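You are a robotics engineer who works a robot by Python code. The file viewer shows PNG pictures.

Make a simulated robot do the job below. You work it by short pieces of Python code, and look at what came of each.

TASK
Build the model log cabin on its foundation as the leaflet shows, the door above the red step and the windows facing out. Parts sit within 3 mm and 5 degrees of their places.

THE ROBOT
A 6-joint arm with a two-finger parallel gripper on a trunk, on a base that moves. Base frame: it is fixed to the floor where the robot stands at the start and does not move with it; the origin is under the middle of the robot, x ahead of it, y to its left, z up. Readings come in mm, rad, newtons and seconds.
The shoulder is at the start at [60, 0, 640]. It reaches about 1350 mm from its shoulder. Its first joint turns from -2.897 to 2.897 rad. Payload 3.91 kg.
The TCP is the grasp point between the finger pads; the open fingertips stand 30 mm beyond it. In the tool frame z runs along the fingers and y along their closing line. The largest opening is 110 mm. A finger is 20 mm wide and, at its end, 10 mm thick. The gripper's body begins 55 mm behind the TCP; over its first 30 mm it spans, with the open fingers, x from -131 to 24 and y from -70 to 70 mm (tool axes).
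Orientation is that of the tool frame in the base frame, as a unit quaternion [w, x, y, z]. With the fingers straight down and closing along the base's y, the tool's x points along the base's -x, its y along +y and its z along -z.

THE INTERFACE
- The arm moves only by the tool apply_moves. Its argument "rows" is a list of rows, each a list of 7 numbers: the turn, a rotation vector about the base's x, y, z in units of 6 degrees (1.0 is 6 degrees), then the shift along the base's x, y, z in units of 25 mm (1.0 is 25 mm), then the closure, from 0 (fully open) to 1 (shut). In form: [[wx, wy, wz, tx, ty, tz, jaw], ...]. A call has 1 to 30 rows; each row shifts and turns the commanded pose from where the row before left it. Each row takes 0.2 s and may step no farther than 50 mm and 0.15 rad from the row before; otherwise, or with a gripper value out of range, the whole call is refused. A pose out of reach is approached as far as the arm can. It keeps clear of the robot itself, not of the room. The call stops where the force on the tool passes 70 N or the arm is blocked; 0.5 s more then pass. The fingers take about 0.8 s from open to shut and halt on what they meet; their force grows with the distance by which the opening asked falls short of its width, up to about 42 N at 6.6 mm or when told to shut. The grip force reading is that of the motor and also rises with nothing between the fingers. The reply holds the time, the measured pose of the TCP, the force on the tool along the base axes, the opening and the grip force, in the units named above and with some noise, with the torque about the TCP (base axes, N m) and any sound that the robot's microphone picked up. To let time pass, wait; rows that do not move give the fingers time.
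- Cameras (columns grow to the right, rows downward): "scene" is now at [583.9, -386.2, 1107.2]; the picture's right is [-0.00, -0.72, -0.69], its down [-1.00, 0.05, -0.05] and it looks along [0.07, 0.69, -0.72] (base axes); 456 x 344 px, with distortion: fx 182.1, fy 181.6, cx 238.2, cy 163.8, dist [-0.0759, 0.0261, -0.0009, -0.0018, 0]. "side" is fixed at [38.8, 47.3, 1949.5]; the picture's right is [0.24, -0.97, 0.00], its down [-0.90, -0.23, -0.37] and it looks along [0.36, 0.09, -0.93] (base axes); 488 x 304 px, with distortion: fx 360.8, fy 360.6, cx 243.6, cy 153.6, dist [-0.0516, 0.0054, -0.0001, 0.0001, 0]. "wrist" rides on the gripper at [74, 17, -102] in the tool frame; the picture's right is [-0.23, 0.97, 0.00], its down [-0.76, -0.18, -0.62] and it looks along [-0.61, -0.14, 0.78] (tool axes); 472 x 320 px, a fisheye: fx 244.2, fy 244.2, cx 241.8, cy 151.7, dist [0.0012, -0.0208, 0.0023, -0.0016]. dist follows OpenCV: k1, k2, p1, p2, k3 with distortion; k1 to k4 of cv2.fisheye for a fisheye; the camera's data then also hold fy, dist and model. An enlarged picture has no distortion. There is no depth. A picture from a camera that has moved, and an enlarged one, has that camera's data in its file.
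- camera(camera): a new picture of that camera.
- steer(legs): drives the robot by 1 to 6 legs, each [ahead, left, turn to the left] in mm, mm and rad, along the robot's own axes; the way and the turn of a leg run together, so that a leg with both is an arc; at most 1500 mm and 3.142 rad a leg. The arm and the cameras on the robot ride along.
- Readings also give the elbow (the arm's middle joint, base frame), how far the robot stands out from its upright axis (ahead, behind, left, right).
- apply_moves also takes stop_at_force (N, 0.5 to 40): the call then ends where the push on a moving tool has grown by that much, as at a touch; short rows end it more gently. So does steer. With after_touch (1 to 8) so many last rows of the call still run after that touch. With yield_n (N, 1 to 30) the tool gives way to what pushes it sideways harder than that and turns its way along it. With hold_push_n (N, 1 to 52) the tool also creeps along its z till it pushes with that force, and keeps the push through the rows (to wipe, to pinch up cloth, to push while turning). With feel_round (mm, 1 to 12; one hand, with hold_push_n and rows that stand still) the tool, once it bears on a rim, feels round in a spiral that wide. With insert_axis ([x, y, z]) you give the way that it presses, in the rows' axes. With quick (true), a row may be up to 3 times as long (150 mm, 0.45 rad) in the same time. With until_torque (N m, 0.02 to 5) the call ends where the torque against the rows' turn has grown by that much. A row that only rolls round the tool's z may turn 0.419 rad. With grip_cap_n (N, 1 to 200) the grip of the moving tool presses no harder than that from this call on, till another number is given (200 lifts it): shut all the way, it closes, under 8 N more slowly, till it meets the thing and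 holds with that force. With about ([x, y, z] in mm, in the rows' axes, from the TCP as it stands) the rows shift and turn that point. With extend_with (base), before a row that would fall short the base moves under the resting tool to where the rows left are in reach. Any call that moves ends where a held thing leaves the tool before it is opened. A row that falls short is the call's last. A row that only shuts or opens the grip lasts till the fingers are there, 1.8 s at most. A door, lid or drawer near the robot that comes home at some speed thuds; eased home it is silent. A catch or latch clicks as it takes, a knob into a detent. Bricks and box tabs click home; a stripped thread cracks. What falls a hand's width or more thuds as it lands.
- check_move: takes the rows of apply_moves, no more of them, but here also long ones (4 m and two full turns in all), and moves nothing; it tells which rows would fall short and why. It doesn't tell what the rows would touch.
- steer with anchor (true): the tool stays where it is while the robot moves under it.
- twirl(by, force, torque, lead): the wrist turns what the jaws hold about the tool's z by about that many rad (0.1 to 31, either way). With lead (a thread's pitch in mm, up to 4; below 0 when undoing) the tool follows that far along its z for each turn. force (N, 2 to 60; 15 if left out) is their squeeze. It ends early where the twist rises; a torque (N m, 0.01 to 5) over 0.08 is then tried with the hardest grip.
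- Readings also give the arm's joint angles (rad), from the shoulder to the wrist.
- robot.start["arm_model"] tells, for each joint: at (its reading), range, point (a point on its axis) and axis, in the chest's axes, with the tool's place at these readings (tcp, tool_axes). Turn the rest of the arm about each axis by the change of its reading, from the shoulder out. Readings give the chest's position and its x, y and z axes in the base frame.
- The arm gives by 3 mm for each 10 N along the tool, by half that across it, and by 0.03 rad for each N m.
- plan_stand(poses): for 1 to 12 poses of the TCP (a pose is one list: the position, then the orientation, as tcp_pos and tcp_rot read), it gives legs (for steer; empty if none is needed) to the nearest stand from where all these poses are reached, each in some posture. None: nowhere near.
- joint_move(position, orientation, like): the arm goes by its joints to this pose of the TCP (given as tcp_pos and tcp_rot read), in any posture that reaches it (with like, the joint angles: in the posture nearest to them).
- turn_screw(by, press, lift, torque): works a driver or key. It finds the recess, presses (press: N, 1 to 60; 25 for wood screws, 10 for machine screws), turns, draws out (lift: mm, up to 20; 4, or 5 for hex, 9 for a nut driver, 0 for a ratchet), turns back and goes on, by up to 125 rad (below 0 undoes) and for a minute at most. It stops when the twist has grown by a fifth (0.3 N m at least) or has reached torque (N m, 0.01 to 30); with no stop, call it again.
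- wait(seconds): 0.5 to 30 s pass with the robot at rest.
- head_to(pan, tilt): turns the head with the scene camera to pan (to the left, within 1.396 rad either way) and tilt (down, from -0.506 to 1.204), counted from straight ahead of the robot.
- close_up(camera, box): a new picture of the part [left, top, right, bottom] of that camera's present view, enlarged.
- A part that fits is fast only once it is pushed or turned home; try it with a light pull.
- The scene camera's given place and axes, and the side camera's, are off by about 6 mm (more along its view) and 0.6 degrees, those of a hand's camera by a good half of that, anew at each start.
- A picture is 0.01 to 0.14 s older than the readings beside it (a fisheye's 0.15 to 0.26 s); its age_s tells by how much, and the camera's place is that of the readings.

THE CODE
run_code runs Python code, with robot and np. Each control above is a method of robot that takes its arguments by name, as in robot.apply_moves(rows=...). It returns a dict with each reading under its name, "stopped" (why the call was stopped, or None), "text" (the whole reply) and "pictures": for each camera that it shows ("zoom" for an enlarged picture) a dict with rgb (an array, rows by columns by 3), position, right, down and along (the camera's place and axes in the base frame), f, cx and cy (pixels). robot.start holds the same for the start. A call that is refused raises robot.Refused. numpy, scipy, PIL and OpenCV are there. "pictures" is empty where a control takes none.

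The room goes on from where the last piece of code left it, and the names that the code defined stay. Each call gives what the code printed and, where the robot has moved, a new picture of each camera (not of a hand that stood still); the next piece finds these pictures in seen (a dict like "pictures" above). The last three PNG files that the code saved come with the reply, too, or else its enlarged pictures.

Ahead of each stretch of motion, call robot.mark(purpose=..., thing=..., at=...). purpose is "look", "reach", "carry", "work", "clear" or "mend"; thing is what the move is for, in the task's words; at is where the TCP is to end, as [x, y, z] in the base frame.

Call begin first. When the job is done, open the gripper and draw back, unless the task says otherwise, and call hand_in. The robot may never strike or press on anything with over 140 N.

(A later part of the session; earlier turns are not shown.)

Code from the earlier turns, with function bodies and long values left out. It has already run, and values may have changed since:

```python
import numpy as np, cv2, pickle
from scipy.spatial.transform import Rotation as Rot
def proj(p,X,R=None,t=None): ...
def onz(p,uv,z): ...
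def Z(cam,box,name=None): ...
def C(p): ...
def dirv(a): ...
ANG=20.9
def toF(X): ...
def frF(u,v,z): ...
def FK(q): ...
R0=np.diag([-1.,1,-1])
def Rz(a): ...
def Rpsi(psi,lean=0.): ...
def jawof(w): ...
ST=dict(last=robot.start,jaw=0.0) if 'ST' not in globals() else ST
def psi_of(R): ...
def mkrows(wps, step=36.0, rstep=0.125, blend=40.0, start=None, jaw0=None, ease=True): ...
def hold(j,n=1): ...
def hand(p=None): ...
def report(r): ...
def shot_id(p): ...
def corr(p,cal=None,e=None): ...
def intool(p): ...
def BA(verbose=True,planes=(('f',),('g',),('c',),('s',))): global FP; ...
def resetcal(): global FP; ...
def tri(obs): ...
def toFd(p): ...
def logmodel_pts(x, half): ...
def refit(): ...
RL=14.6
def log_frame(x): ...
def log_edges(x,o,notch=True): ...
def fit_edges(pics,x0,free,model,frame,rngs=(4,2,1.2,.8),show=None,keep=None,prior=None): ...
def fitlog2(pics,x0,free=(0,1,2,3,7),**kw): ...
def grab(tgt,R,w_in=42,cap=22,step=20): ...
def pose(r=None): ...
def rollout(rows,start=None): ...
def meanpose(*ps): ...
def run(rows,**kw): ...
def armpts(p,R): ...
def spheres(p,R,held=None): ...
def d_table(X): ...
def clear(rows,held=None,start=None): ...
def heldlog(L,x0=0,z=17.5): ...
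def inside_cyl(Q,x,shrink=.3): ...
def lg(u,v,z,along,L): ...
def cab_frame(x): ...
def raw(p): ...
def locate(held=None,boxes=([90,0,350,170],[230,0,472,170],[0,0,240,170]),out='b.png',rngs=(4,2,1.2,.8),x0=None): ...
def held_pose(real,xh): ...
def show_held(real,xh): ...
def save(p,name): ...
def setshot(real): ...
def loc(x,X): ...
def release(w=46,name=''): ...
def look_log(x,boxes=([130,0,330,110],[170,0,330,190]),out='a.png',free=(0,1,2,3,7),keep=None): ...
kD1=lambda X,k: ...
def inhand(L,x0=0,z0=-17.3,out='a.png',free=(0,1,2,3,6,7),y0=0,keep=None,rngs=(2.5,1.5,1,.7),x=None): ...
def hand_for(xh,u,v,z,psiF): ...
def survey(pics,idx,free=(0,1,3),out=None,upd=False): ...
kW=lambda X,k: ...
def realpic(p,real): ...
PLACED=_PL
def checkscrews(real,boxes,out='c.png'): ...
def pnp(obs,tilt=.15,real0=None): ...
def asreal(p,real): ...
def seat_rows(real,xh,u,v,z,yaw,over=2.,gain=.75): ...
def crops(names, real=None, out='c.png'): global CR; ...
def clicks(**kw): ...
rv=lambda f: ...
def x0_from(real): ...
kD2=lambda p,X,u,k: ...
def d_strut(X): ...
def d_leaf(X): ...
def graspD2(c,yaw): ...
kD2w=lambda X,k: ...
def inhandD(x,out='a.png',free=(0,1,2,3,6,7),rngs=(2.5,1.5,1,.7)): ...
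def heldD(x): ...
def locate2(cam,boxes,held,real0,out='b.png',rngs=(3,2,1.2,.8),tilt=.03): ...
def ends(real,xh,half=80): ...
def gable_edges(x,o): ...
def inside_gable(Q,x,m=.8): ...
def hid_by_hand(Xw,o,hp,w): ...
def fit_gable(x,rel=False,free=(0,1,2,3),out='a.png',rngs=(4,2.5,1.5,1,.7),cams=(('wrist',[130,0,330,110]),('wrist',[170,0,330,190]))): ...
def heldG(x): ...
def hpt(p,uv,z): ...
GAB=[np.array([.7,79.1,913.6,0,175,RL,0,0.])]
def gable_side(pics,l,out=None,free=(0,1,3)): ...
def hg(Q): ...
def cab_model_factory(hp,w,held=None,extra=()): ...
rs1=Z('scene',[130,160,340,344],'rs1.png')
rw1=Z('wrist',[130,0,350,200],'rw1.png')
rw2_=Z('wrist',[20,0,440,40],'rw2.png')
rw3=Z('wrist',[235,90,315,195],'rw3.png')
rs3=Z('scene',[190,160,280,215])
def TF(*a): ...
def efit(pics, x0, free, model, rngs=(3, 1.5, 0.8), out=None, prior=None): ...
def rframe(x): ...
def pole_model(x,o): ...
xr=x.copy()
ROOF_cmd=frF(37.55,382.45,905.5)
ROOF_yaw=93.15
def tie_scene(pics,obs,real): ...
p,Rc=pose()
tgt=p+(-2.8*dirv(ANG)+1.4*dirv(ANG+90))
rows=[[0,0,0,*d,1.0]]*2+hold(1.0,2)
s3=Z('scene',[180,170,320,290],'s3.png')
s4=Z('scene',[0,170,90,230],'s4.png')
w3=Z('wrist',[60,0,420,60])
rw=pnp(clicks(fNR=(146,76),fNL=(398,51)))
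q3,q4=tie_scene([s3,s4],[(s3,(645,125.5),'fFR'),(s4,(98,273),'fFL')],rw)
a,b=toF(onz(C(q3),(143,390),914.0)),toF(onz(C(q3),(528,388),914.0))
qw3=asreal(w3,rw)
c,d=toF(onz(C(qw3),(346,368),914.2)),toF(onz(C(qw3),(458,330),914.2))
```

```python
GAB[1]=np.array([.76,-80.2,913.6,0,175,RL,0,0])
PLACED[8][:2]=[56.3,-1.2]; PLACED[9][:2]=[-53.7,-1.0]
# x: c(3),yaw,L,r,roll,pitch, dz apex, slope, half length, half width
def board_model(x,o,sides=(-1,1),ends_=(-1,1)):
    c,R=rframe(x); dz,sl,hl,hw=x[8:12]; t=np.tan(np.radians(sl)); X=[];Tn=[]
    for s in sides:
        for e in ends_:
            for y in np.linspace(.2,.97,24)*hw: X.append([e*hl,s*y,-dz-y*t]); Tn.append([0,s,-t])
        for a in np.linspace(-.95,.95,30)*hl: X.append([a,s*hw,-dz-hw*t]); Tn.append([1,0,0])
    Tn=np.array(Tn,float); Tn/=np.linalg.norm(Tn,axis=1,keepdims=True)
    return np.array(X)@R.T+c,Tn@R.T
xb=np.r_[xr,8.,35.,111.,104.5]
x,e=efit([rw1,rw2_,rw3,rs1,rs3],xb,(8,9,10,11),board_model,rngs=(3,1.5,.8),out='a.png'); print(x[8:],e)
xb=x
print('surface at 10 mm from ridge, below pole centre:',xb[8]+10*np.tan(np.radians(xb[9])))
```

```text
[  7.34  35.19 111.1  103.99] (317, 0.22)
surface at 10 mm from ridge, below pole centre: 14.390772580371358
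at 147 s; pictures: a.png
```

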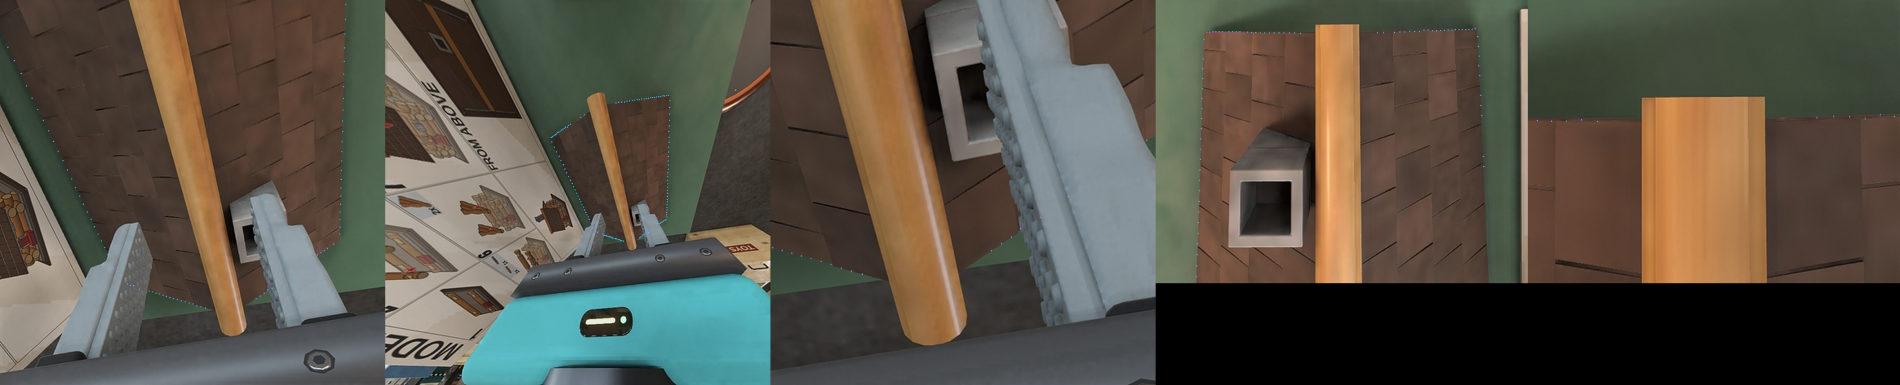

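```python
r=release(46,'second gable')
p0,Rc=pose(); Rr=Rpsi(ANG+ROOF_yaw); g=ROOF_cmd+[0,0,20.0]
robot.mark(purpose='reach',thing='roof',at=g.tolist())
way=[(p0+[0,0,88],Rc,jawof(46)),(frF(15,120,1050),Rpsi(ANG+50),jawof(46)),(g+[0,0,95],Rr,jawof(46)),(g,Rr,jawof(42))]
rows=mkrows(way,step=36,rstep=.135,jaw0=jawof(46),blend=22)
print(len(rows)); clear(rows)
print([toF(p).round(0).tolist() for p,R,*_ in rollout(rows)])
r=run(rows+hold(jawof(42),2))
cab=Z('side',[190,150,290,235],'cab.png')
gable_side([cab],GAB[1]); gable_side([cab],GAB[0]); survey([cab],[4,5,6,7,8,9])
```

```text
t 147.3 tcp [363.97  58.1  954.06] read [363.9, 59.3, 954.2] F [ -1.17 -78.73 954.06] psi 20.70 z-axis [    3.     0. -1000.] 
   w 45.6 gf 0.1 f [-0.6, 0.8, -1.3] tq [0.01, 0.0, 0.04] stop None q [-0.19, -0.49, 0.0, 2.19, -0.0, 1.44, -0.17]
  > mean force: [1.42, -1.18, 1.91]
   cmd [363.88  58.84 953.5 ] F [ -1.  -78.  953.5]
21
rows 21 clear: {}
every row is in reach
[[-1.0, -78.0, 970.0], [-1.0, -78.0, 1004.0], [-1.0, -72.0, 1037.0], [2.0, -43.0, 1043.0], [4.0, -15.0, 1044.0], [6.0, 14.0, 1045.0], [9.0, 43.0, 1047.0], [11.0, 72.0, 1048.0], [13.0, 101.0, 1049.0], [16.0, 134.0, 1048.0], [19.0, 167.0, 1045.0], [22.0, 201.0, 1041.0], [25.0, 234.0, 1037.0], [28.0, 268.0, 1033.0], [31.0, 301.0, 1030.0], [33.0, 335.0, 1026.0], [36.0, 368.0, 1021.0], [38.0, 382.0, 993.0], [38.0, 382.0, 959.0], [38.0, 382.0, 936.0], [38.0, 382.0, 926.0]]
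t 152.9 tcp [236.69 503.15 925.84] read [236.7, 502.4, 923.7] F [ 37.42 382.55 925.84] psi 114.04 z-axis [   -1.     0. -1000.] 
   w 41.8 gf 0.1 f [-1.0, 0.0, -0.2] tq [-0.01, 0.0, -0.02] stop None q [-1.24, -0.09, 0.0, 1.94, -0.0, 1.3, -0.76]
  > mean force: [0.26, 0.24, -0.06]
   cmd [236.85 503.1  925.5 ] F [ 37.55 382.45 925.5 ]
gable at [0.81, -80.7, 913.6] yaw -0.20 [0. 0.] {1: (34, 0.29), 2: (176, 0.23), 3: (12, 0.22)}
gable at [1.12, 79.17, 913.6] yaw -0.16 [0. 0.] {1: (34, 0.42), 2: (166, 0.26), 3: (17, 0.07)}
4 at [-54.3, -0.06, 869.0] off [0.2, 0.44, 0.0] yaw 0.16 pitch 0.00 {0: (94, 0.25), 1: (19, 0.14)}
5 at [55.51, -1.27, 868.9] off [0.41, -0.27, 0.0] yaw 0.02 pitch 0.00 {0: (81, 0.17), 1: (30, 0.17)}
6 at [1.1, -80.52, 884.0] off [0.9, 0.38, 0.0] yaw 0.37 pitch 0.00 {0: (87, 0.14), 1: (76, 0.14), 2: (5, 0.95)}
7 at [0.56, 78.35, 884.0] off [0.46, -0.15, 0.0] yaw -0.26 pitch 0.00 {0: (63, 0.07), 1: (91, 0.17), 2: (5, 0.61)}
8 at [56.42, -1.22, 898.85] off [0.12, -0.02, 0.0] yaw -0.09 pitch 0.00 {0: (191, 0.16), 1: (73, 0.15), 2: (76, 0.55)}
9 at [-53.61, -0.21, 898.85] off [0.09, 0.79, 0.0] yaw 0.02 pitch 0.00 {0: (169, 0.09), 1: (76, 0.45), 2: (88, 0.21)}
at 153 s; pictures: scene, wrist, side, cab.png
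```

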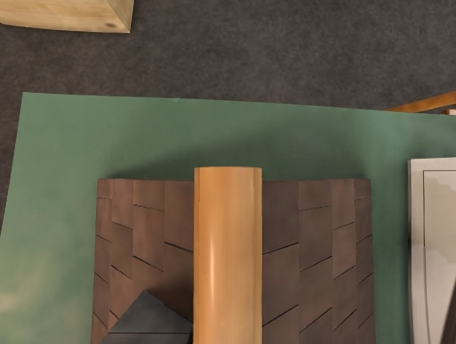

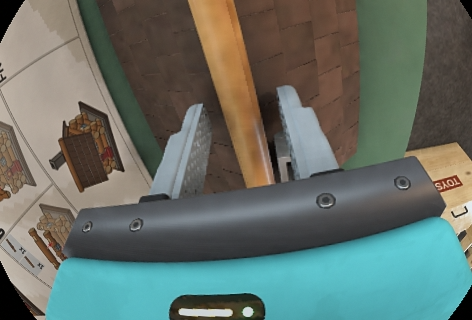

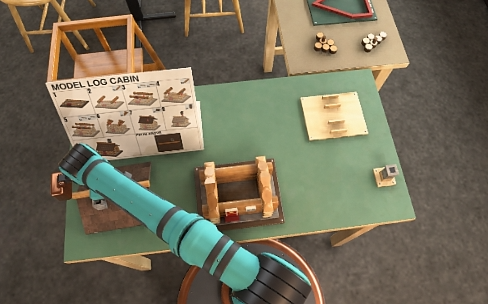

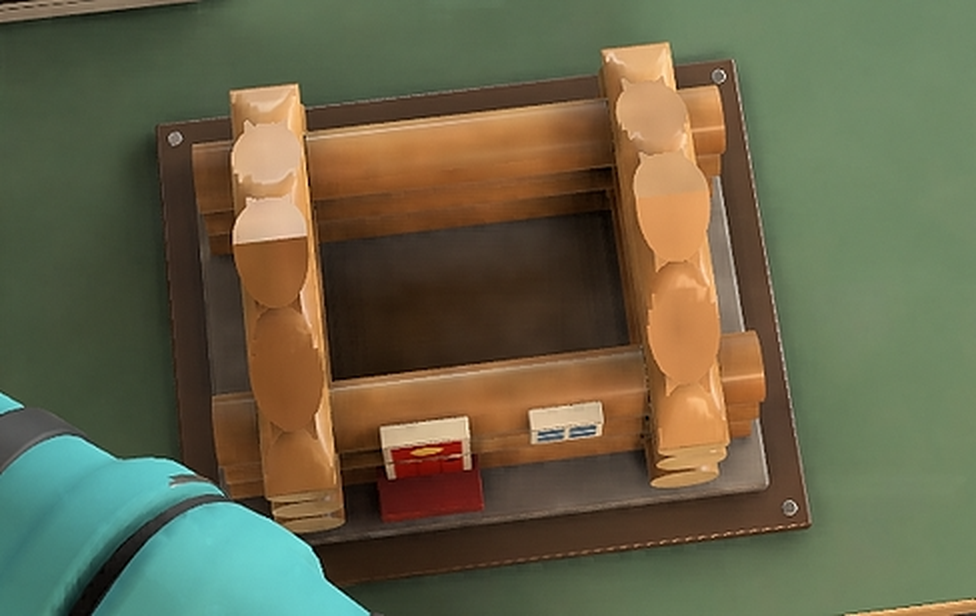

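```python
GAB[1][:2]=[.8,-80.5]; GAB[0][:2]=[1.0,79.2]
def roof_in_hand(x0,out=None,free=(0,1,2,3)):
    hp=hand()
    ws=[Z('wrist',[20,0,440,40]),Z('wrist',[150,0,330,190])]; sc=Z('scene',[80,150,390,344])
    def vis(x,o,m):
        X,Tn=m(x,o); d=o-X; d/=np.linalg.norm(d,axis=1,keepdims=True); w=ST['last']['width']
        return X,Tn
    def model(x,o):
        X1,T1=pole_model(x,o); X2,T2=board_model(x,o); return np.r_[X1,X2],np.r_[T1,T2]
    # hide what the hand covers (mask fixed from the start value)
    masks={}
    def m2(x,o):
        X,Tn=model(x,o); key=tuple(np.round(o))
        if key not in masks:
            d=o-X; L=np.linalg.norm(d,axis=1,keepdims=True); d/=L; w=ST['last']['width']
            Q=((X[:,None]+d[:,None]*(np.linspace(.01,.85,150)[None,:,None]*L[:,None]))-hp[0])@hp[1]; ay=np.abs(Q[...,1])
            hid=((np.abs(Q[...,0])<16)&(ay>w/2-3)&(ay<w/2+26)&(Q[...,2]<34)).any(1)|((Q[...,0]<28)&(Q[...,0]>-30)&(ay<78)&(Q[...,2]<-50)).any(1)
            masks[key]=~hid
        return X[masks[key]],Tn[masks[key]]
    res={}
    for nm,pics in (('wrist',ws),('both',ws+[sc])):
        x,e=efit(pics,x0,free,m2,rngs=(4,2,1,.7),out=out if nm=='both' else None)
        c,R=rframe(x); loc=hp[1].T@(c-hp[0]); Rl=R0@hp[1].T@R
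        print(nm,'pole centre in hand (head side, left, up)',(R0@loc).round(2),'ypr',Rot.from_matrix(Rl).as_euler('ZYX',degrees=True).round(2),e); res[nm]=(x,loc,hp[1].T@R)
    return res,ws,sc
print(R0)
xb2=xb.copy(); k=232/xr[4]; xb2[4]=232; xb2[5]=9.93; xb2[8]*=k; xb2[10]*=k; xb2[11]*=k
hp=hand(); xb2[:3]=hp[0]+[0,0,-20]; xb2[3]=ANG+93.15
res,ws,sc=roof_in_hand(xb2,out='a.png')
```

```text
[[-1.  0.  0.]
 [ 0.  1.  0.]
 [ 0.  0. -1.]]
wrist pole centre in hand (head side, left, up) [  2.23   0.45 -18.53] ypr [-0.09  0.04 -0.04] (244, 0.08)
both pole centre in hand (head side, left, up) [  2.11   0.48 -18.84] ypr [-0.02  0.04 -0.04] (292, 0.12)
at 153 s; pictures: a.png
```

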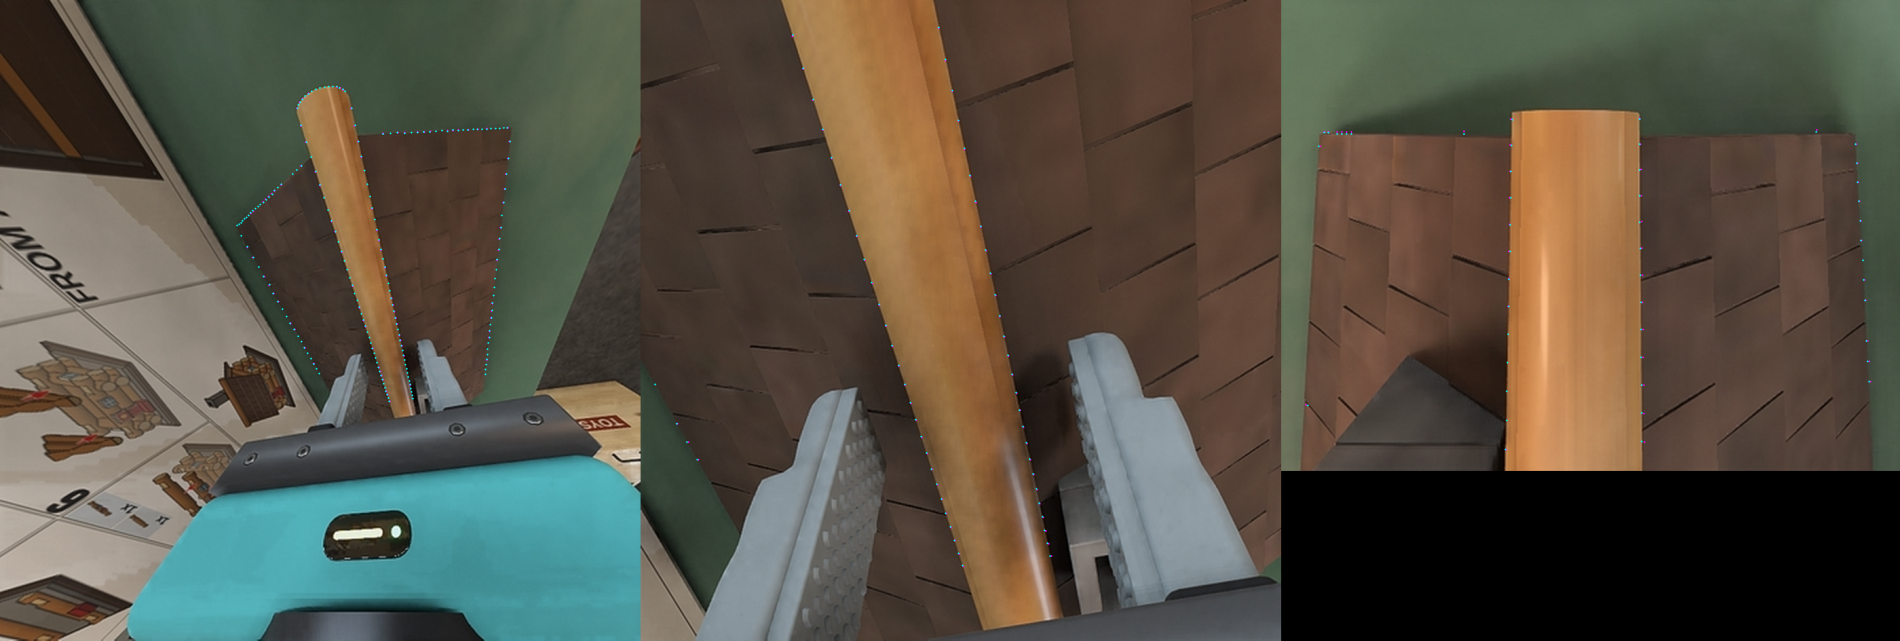

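```python
r=run(hold(1.0)+hold(1.0),grip_cap_n=25)
x0=res['both'][0]
res,ws,sc=roof_in_hand(x0,free=(0,1,2,3,6,7))
```

```text
t 154.2 tcp [236.33 502.92 925.64] read [235.8, 502.4, 923.8] F [ 37.   382.46 925.64] psi 113.91 z-axis [    3.    -0. -1000.] 
   w 19.5 gf 24.0 f [-1.1, 1.1, 1.0] tq [0.02, 0.03, 0.03] stop None q [-1.24, -0.09, 0.0, 1.94, -0.0, 1.3, -0.75]
  > mean force: [0.48, 0.16, 0.56]
   cmd [236.85 503.1  925.5 ] F [ 37.55 382.45 925.5 ]
wrist pole centre in hand (head side, left, up) [  2.95   0.12 -19.59] ypr [-0.03 -0.06  0.12] (202, 0.09)
both pole centre in hand (head side, left, up) [  1.26   0.47 -19.96] ypr [ 0.48 -1.17 -0.15] (234, 0.17)
at 154 s; pictures: scene, wrist, side, 690_zoom.png, 691_zoom.png, 692_zoom.png
```

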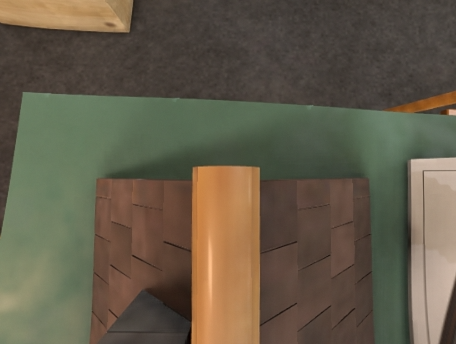

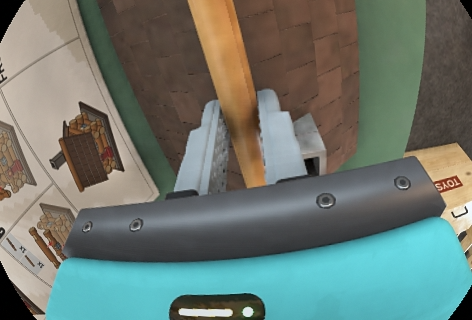

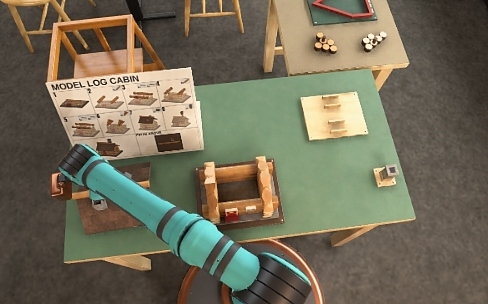

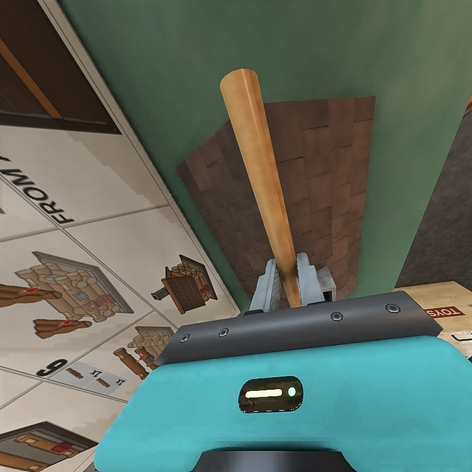

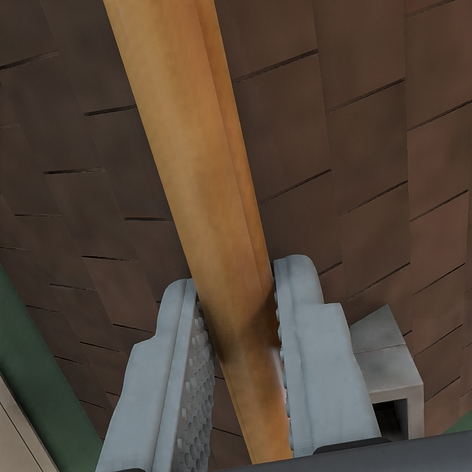

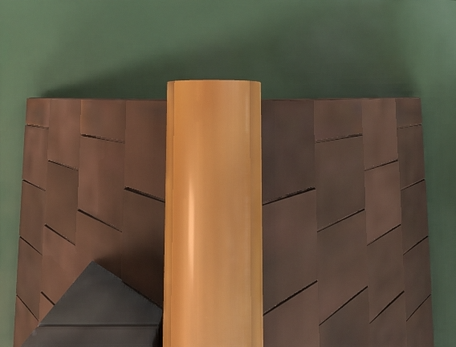

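```python
robot.mark(purpose='carry',thing='roof',at=frF(.8,2,1013).tolist())
p,Rc=pose(); loc0=res['wrist'][1].copy(); Rl0=res['wrist'][2].copy()
rows=mkrows([(p+[0,0,30],Rc,1.0)],step=15)
r=run(rows+hold(1.0,2))
def roof_x(loc,Rl,hp=None):
    hp=hand() if hp is None else hp; x=xb2.copy(); x[:3]=hp[0]+hp[1]@loc; e=Rot.from_matrix(hp[1]@Rl).as_euler('ZYX',degrees=True); x[3]=e[0]; x[7]=e[1]; x[6]=e[2]; return x
res,ws,sc=roof_in_hand(roof_x(loc0,Rl0),free=(0,1,2,3,6,7),out='a.png')
```

```text
t 155.5 tcp [236.24 502.22 955.1 ] read [237.1, 502.4, 954.4] F [ 36.67 381.84 955.1 ] psi 114.03 z-axis [    5.     1. -1000.] 
   w 19.5 gf 23.8 f [0.5, 0.1, -1.8] tq [0.01, -0.01, 0.0] stop None q [-1.24, -0.1, 0.0, 1.89, -0.01, 1.35, -0.75]
  > mean force: [-0.09, -0.12, -1.88]
   cmd [236.85 503.1  955.5 ] F [ 37.55 382.45 955.5 ]
wrist pole centre in hand (head side, left, up) [  3.     0.14 -19.51] ypr [-0.01 -0.02  0.13] (195, 0.09)
both pole centre in hand (head side, left, up) [  1.95   0.06 -19.37] ypr [-0.05 -0.63  0.14] (267, 0.12)
at 156 s; pictures: scene, wrist, side, a.png
```

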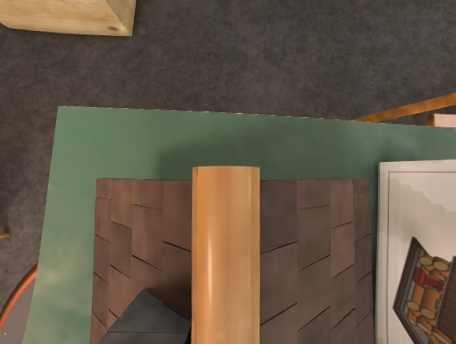

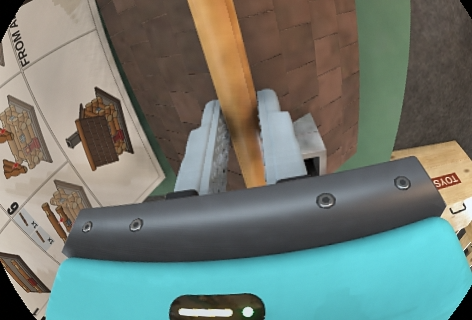

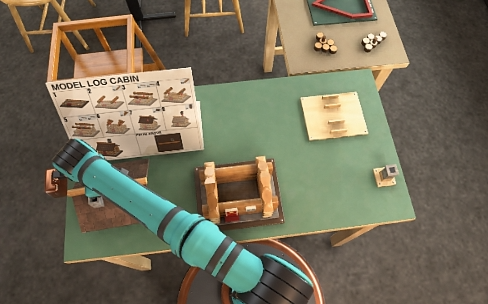

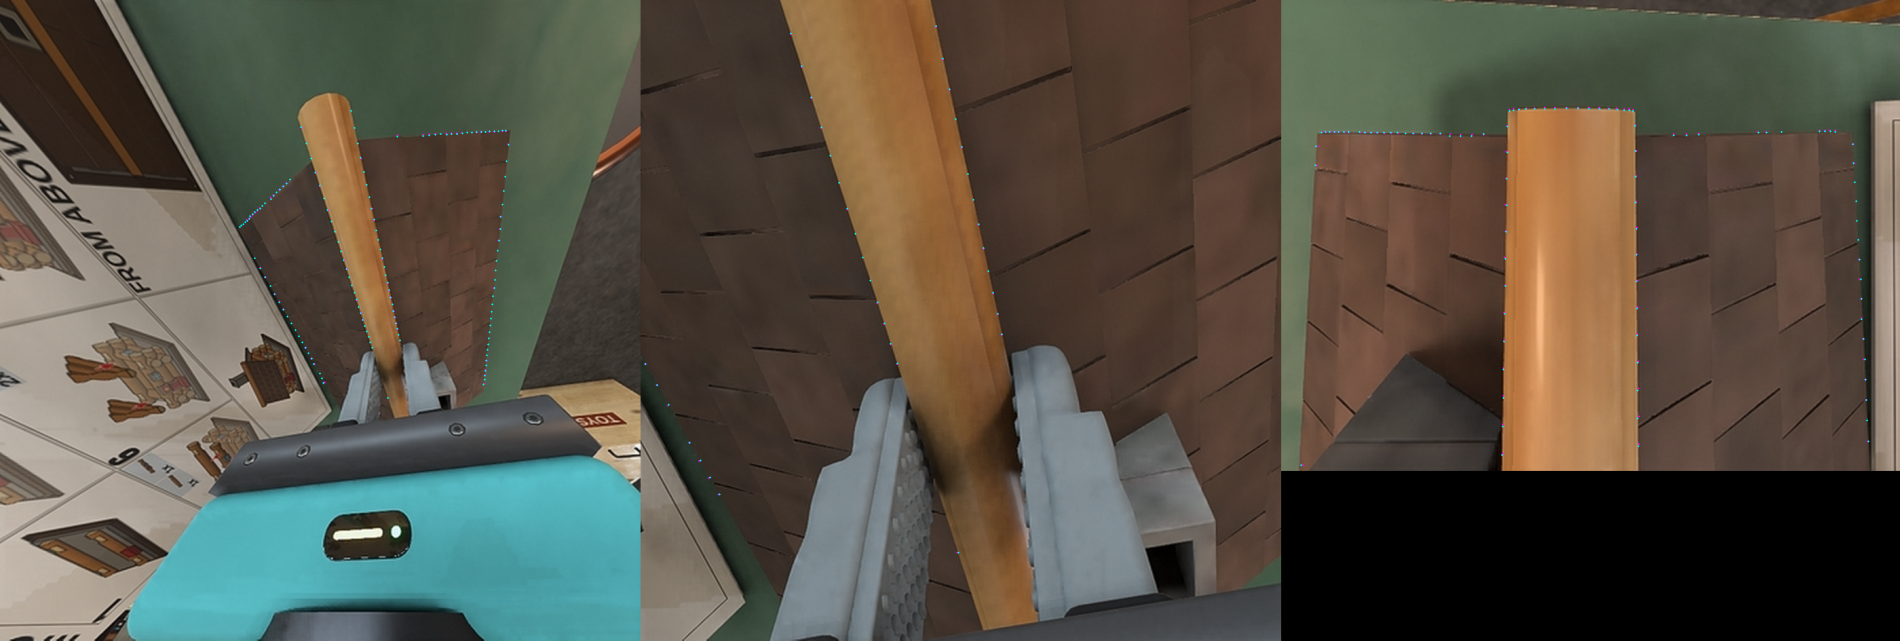

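```python
locR=R0.T@np.array([2.8,.12,-19.5]); RlR=res['wrist'][2].copy()
Rp=Rpsi(ANG-90); seat=frF(.9,-.6,993.5)-Rp@locR; print('seat TCP',toF(seat))
p,Rc=pose()
way=[(p+[0,0,70],Rc,1.0),(frF(28,315,1098),Rpsi(ANG+45),1.0),(frF(14,165,1104),Rpsi(ANG-20),1.0),(seat*[1,1,0]+[0,0,1100],Rp,1.0),(seat+[0,0,24],Rp,1.0)]
rows=mkrows(way,step=30,rstep=.14,blend=25)
print(len(rows))
held=[(locR+np.array([a,b,86]),3) for a in (-112,0,112) for b in (-105,105)]+[(locR+np.array([a,0,0]),10) for a in (-116,116)]
clear(rows[:30],held=held)
# roof surface against the gables
gx=np.linspace(-87,87,30); gp=np.array([frF(u,v,975.5-abs(u)*.7) for u in gx for v in (94,65,-66,-95)])
for pp,RR,*_ in rollout(rows):
    l=(gp-pp)@RR-locR; under=(np.abs(l[:,0])<120)&(np.abs(l[:,1])<110)
    gap=(l[under,2]-(np.abs(l[under,1])*.7+15+10*(np.abs(l[under,0])>96))).min() if under.any() else None
    print(toF(pp).round(0),round(psi_of(RR)-ANG),None if gap is None else round(gap))
```

```text
seat TCP [   0.78    2.2  1013.  ]
54
rows 30 clear: {('held', 'leaf'): (35, 0)}
every row is in reach
[ 38. 382. 970.] -267 None
[  38.  382. 1000.] -267 None
[  37.  376. 1028.] -271 None
[  35.  365. 1044.] -279 None
[  34.  354. 1056.] -287 None
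[  32.  343. 1068.] 65 None
[  30.  332. 1079.] 57 None
[  29.  320. 1090.] 49 None
[  27.  306. 1096.] 42 None
[  26.  289. 1099.] 34 None
[  24.  271. 1100.] 26 None
[  22.  252. 1101.] 18 None
[  20.  234. 1101.] 10 None
[  19.  216. 1102.] 2 None
[  17.  198. 1103.] -6 21
[  15.  175. 1103.] -11 19
[  14.  161. 1104.] -3 28
[  13.  153. 1104.] 5 35
[  13.  147. 1104.] 13 41
[  12.  142. 1103.] 21 47
[  12.  138. 1103.] 29 54
[  11.  133. 1103.] 37 60
[  11.  129. 1103.] 45 67
[  11.  124. 1103.] 52 74
[  10.  120. 1103.] 60 80
[  10.  115. 1103.] 68 86
[  10.  111. 1103.] -284 89
[   9.  107. 1103.] -276 87
[   9.  102. 1102.] -268 85
[   9.   98. 1102.] -260 83
[   8.   93. 1102.] -252 81
[   8.   89. 1102.] -244 80
[   7.   85. 1102.] -237 21
[   7.   80. 1102.] -229 11
[   7.   76. 1102.] -221 14
[   6.   71. 1102.] -213 31
[   6.   67. 1102.] -205 39
[   6.   62. 1101.] -197 51
[   5.   58. 1101.] -189 61
[   5.   54. 1101.] -181 65
[   5.   49. 1101.] -174 42
[   4.   45. 1101.] -166 18
[   4.   40. 1101.] -158 24
[   4.   36. 1101.] -150 16
[   3.   31. 1101.] -142 23
[   3.   27. 1101.] -134 33
[   2.   23. 1100.] -126 43
[   2.   18. 1099.] -118 43
[   2.   14. 1098.] -110 52
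[   1.    9. 1095.] -103 60
[   1.    5. 1089.] -95 64
[   1.    2. 1066.] -90 56
[   1.    2. 1046.] -90 35
[   1.    2. 1037.] -90 26
at 156 s; pictures: scene, wrist, side
```

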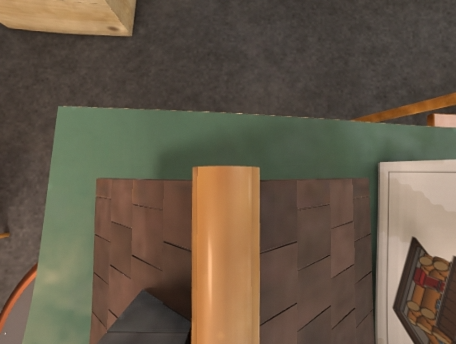

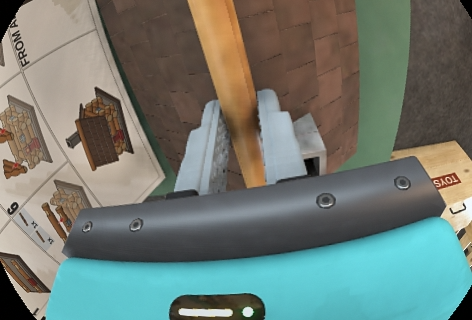

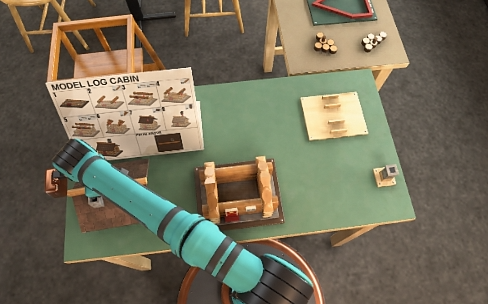

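```python
p,Rc=pose(); pF=toF(p); sF=toF(seat)
dpsi=-(90+ROOF_yaw)
pts=[];yaw=[]
pts+= [pF+[0,0,22],pF+[0,0,56]]; yaw+=[0,0]
N=23
for i in range(1,N+1):
    t=i/N; s=t*t*(3-2*t)*.5+t*.5
    z=pF[2]+56+(1108-pF[2]-56)*(1-(1-min(i/7,1))**2)
    if i>=N-1: z-= (4,14)[i-(N-1)]
    pts.append(np.r_[pF[:2]+(sF[:2]-pF[:2])*s,z]); yaw.append(dpsi*t)
for z in (1068,1047,sF[2]+24): pts.append(np.r_[sF[:2],z]); yaw.append(dpsi)
rows=[]; lp=p; ly=0
for q_,y in zip(pts,yaw):
    X=frF(*q_); rows.append([0,0,(y-ly)/6,*((X-lp)/25),1.0]); lp=X; ly=y
print(len(rows),np.abs(np.array(rows)[:,2]).max()*np.radians(6),np.linalg.norm(np.array(rows)[:,3:6],axis=1).max()*25)
clear(rows,held=held)
for pp,RR,*_ in rollout(rows):
    l=(gp-pp)@RR-locR; under=(np.abs(l[:,0])<120)&(np.abs(l[:,1])<110)
    gap=(l[under,2]-(np.abs(l[under,1])*.7+15+10*(np.abs(l[under,0])>96))).min() if under.any() else None
    print(toF(pp).round(0),round((psi_of(RR)-ANG+180)%360-180,1),None if gap is None else round(gap))
```

```text
28 0.13898132717511397 34.0
rows 28 clear: {('held', 'leaf'): (39, 0)}
every row is in reach
[ 38. 382. 978.] 93.2 None
[  38.  382. 1012.] 93.2 None
[  37.  373. 1037.] 85.2 None
[  36.  362. 1059.] 77.2 None
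[  34.  349. 1076.] 69.3 None
[  33.  334. 1090.] 61.3 None
[  31.  318. 1100.] 53.3 None
[  30.  301. 1106.] 45.4 None
[  28.  282. 1108.] 37.4 None
[  26.  263. 1108.] 29.4 None
[  24.  244. 1108.] 21.5 None
[  22.  223. 1108.] 13.5 48
[  20.  203. 1108.] 5.6 25
[  18.  182. 1108.] -2.4 38
[  16.  161. 1108.] -10.4 31
[  14.  141. 1108.] -18.3 46
[  12.  121. 1108.] -26.3 60
[  10.  102. 1108.] -34.3 73
[   9.   84. 1108.] -42.2 24
[   7.   67. 1108.] -50.2 15
[   5.   51. 1108.] -58.1 31
[   4.   36. 1108.] -66.1 48
[   3.   23. 1108.] -74.1 64
[   2.   12. 1104.] -82.0 72
[   1.    2. 1094.] -90.0 83
[   1.    2. 1068.] -90.0 57
[   1.    2. 1047.] -90.0 36
[   1.    2. 1037.] -90.0 26
at 156 s; pictures: scene, wrist, side
```

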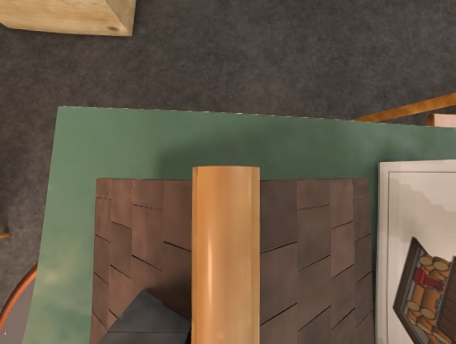

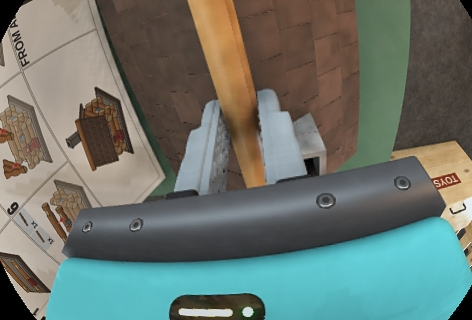

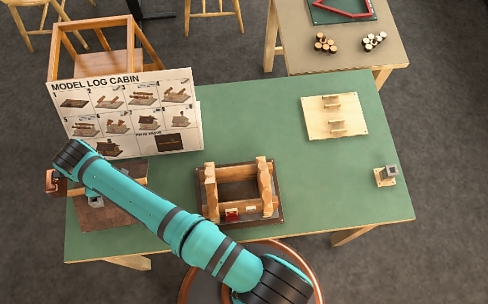

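```python
r=run(rows+hold(1.0,2))
res,ws,sc=roof_in_hand(roof_x(locR,RlR),free=(0,1,2,3,6,7))
cab=Z('side',[180,135,300,240],'cab.png')
s5=Z('scene',[90,130,370,300],'s5.png')
```

```text
t 162.3 tcp [ 335.08  134.63 1036.43] read [334.7, 134.7, 1035.2] F [  -1.09    3.07 1036.43] psi -69.14 z-axis [   -5.     0. -1000.] 
   w 19.5 gf 24.0 f [0.1, 0.5, -2.9] tq [0.0, 0.01, 0.02] stop None q [-0.45, -0.49, 0.0, 2.04, 0.0, 1.59, 1.66]
  > mean force: [0.25, 0.14, -2.45]
   cmd [ 337.14  134.47 1037.  ] F [   0.78    2.2  1037.  ]
wrist pole centre in hand (head side, left, up) [  2.92   0.16 -19.57] ypr [ 0.01 -0.02  0.15] (202, 0.07)
both pole centre in hand (head side, left, up) [  3.79   0.54 -19.15] ypr [ 0.21  0.45 -0.05] (251, 0.22)
at 162 s; pictures: scene, wrist, side, cab.png, s5.png
```

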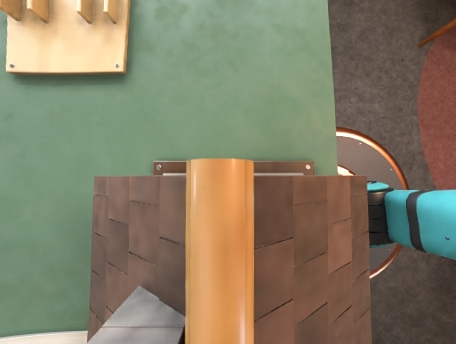

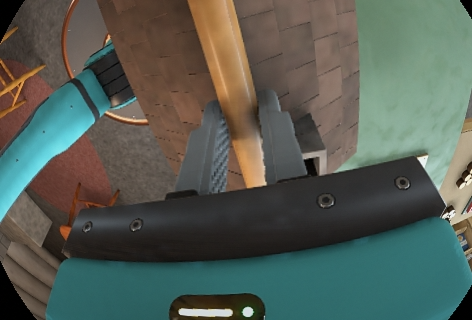

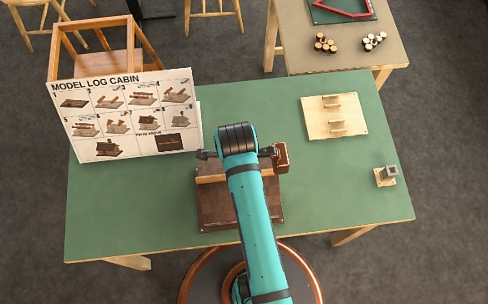

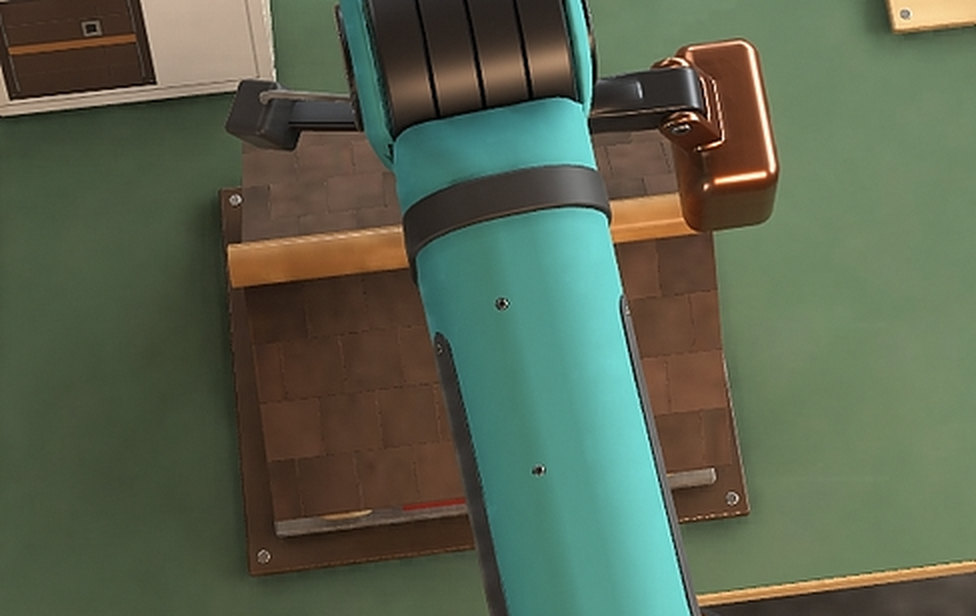

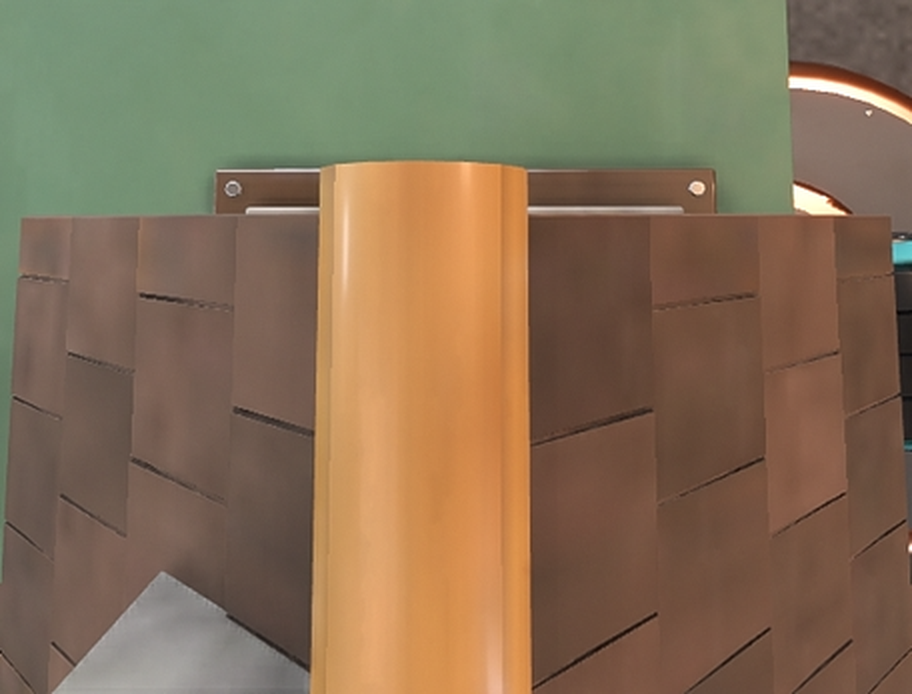

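```python
def roof_model(x,o):
    X1,T1=pole_model(x,o); X2,T2=board_model(x,o); return np.r_[X1,X2],np.r_[T1,T2]
def masked(model,pic,polys,x0):
    q=C(pic); X,_=model(x0,q['position']); u=proj(q,X); keep=np.ones(len(X),bool)
    for pl in polys:
        pl=np.array(pl,np.float32); keep&=np.array([cv2.pointPolygonTest(pl,(float(a),float(b)),True)<-6 for a,b in u])
    return lambda x,o:tuple(a[keep] for a in model(x,o))
x0=xb2.copy(); x0[:3]=frF(0,0,1017); x0[3]=ANG-90
arm=[[(330,0),(600,0),(720,616),(485,616),(400,260),(385,160),(360,135)],[(220,75),(360,85),(360,150),(225,152)],[(590,30),(780,30),(780,235),(680,235),(670,135),(590,135)]]
m=masked(roof_model,cab,arm,x0)
x,e=efit([cab],x0,(0,1,3),m,rngs=(3,1.5,.8),out='a.png'); print('side: pole centre',toF(x[:3]),'yaw',x[3]-ANG+90,e); xs=x
# head camera: its pose from the roof, then the screws
qs=dict(C(s5)); qs['cam']='fixed'; qs['rel']=True
hp=hand(); xh_=roof_x(locR,RlR)
xr_,e=efit([s5],xh_,(0,1,2,3,6,7),roof_model,rngs=(5,2.5,1.2,.7),out='b.png'); print(xr_[:8].round(2),xh_[:8].round(2),e)
c,R=rframe(xr_)
for tiltsrc,(cw,Rw) in {'hand tilt':rframe(xh_),'level':(rframe(xh_)[0],Rz(xh_[3]))}.items():
    D=Rw@R.T; q=dict(C(s5)); q['position']=cw+D@(q['position']-c)
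    for k in ('right','down','along'): q[k]=D@q[k]
    A=onz(q,(233,188.5),830.2); B=onz(q,(697.5,188),830.3)
    d=A-B; yaw=np.degrees(np.arctan2(d[1],d[0])); mid=(A+B)/2; rel=Rz(-yaw)@(cw-mid)
    print(tiltsrc,'screw span',np.linalg.norm(d).round(1),'pole centre F',(rel+[0,-125.43,830.25]).round(2),'yaw',round(xh_[3]-yaw+90,2))
```

```text
side: pole centre [   0.12   -2.34 1017.  ] yaw -0.030005008063810124 (132, 0.12)
[ 338.67  131.89 1018.44  -69.2   232.      9.93    0.01    0.  ] [ 336.09  132.06 1016.92  -69.15  232.      9.93   -0.12    0.1 ] (101, 0.11)
hand tilt screw span 199.6 pole centre F [  -0.     -1.64 1016.92] yaw 0.06
level screw span 199.8 pole centre F [  -0.48   -1.31 1016.92] yaw 0.06
at 162 s; pictures: a.png, b.png
```

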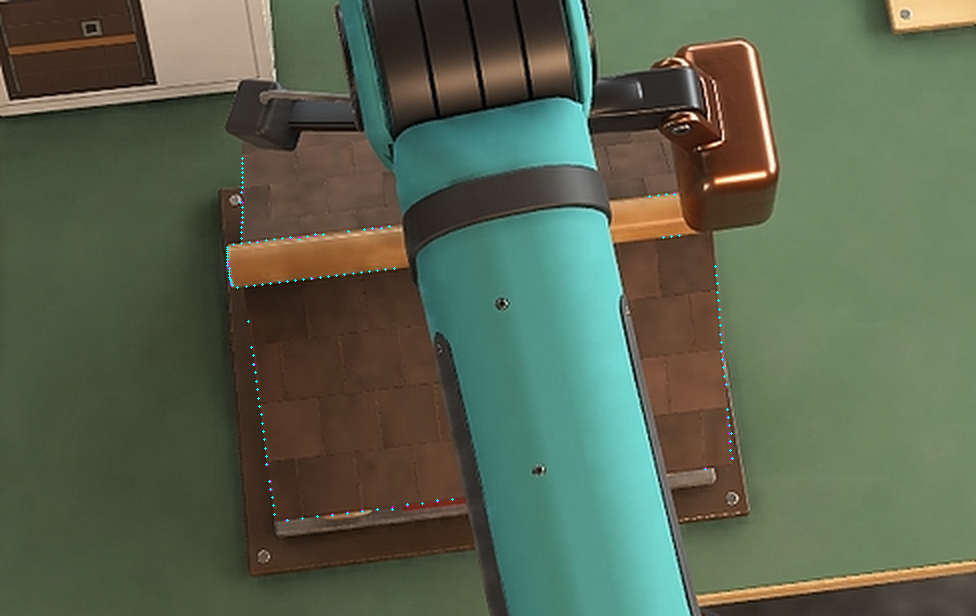

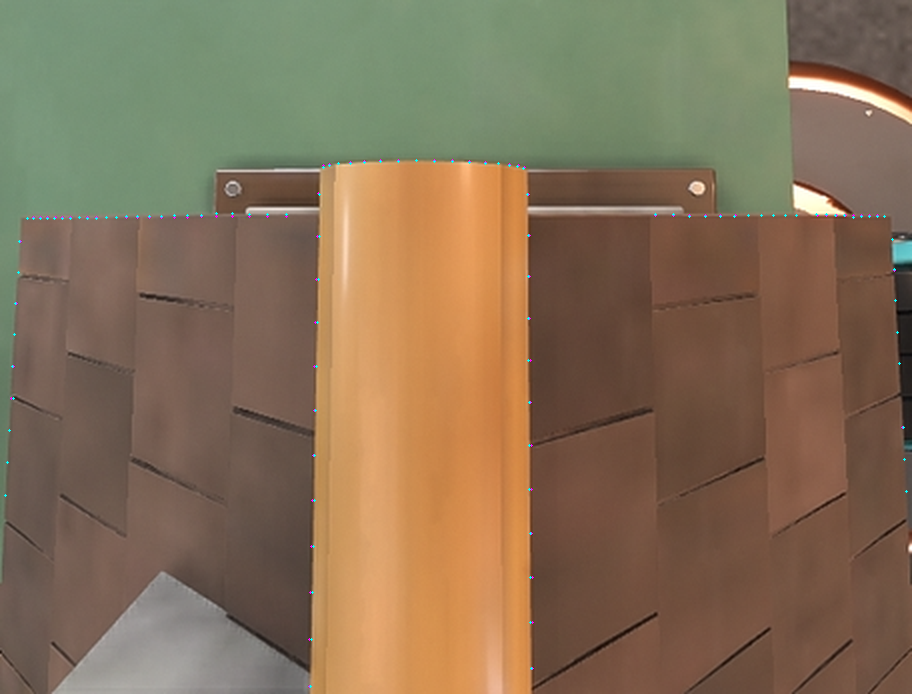

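```python
p,Rc=pose(); t=p+.5*dirv(ANG)+1.5*dirv(ANG+90)+[0,0,-13.5]
rows=mkrows([(t,Rc,1.0)],step=5,ease=False)
r=run(rows+hold(1.0,2),stop_at_force=5)
def roof_check(zc,scr=None):
    global cab,s5
    cab=Z('side',[180,135,300,240]); s5=Z('scene',[90,130,370,300],'s5.png')
    x0=xb2.copy(); x0[:3]=frF(.5,-.7,zc); x0[3]=ANG-90
    m=masked(roof_model,cab,arm,x0)
    x,e=efit([cab],x0,(0,1,3),m,rngs=(3,1.5,.8),out='a.png'); print('side: pole centre',toF(x[:3]),'yaw',x[3]-ANG+90,e)
def roof_head(a,b):
    xh_=roof_x(locR,RlR); xr_,e=efit([s5],xh_,(0,1,2,3,6,7),roof_model,rngs=(5,2.5,1.2,.7)); c,R=rframe(xr_)
    for tiltsrc,(cw,Rw) in {'hand tilt':rframe(xh_),'level':(rframe(xh_)[0],Rz(xh_[3]))}.items():
        D=Rw@R.T; q=dict(C(s5)); q['position']=cw+D@(q['position']-c)
        for k in ('right','down','along'): q[k]=D@q[k]
        A=onz(q,a,830.2); B=onz(q,b,830.3); d=A-B; yaw=np.degrees(np.arctan2(d[1],d[0])); rel=Rz(-yaw)@(cw-(A+B)/2)
        print(tiltsrc,'screw span',np.linalg.norm(d).round(1),'pole centre F',(rel+[0,-125.43,830.25]).round(2),'yaw',round(xh_[3]-yaw+90,2))
roof_check(1004.3)
```

```text
t 163.4 tcp [ 335.15  134.8  1023.87] read [335.2, 135.4, 1022.5] F [  -0.96    3.21 1023.87] psi -69.20 z-axis [   -4.     1. -1000.] 
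   w 19.5 gf 24.5 f [0.3, 0.3, -3.2] tq [-0.01, -0.03, 0.01] stop None q [-0.45, -0.5, 0.0, 2.07, 0.0, 1.57, 1.66]
  > mean force: [0.31, 0.39, -2.28]
   cmd [ 337.07  136.05 1023.5 ] F [   1.28    3.7  1023.5 ]
side: pole centre [  -0.11   -2.13 1004.3 ] yaw -0.015192053101031888 (134, 0.12)
at 163 s; pictures: scene, wrist, side, s5.png, a.png
```

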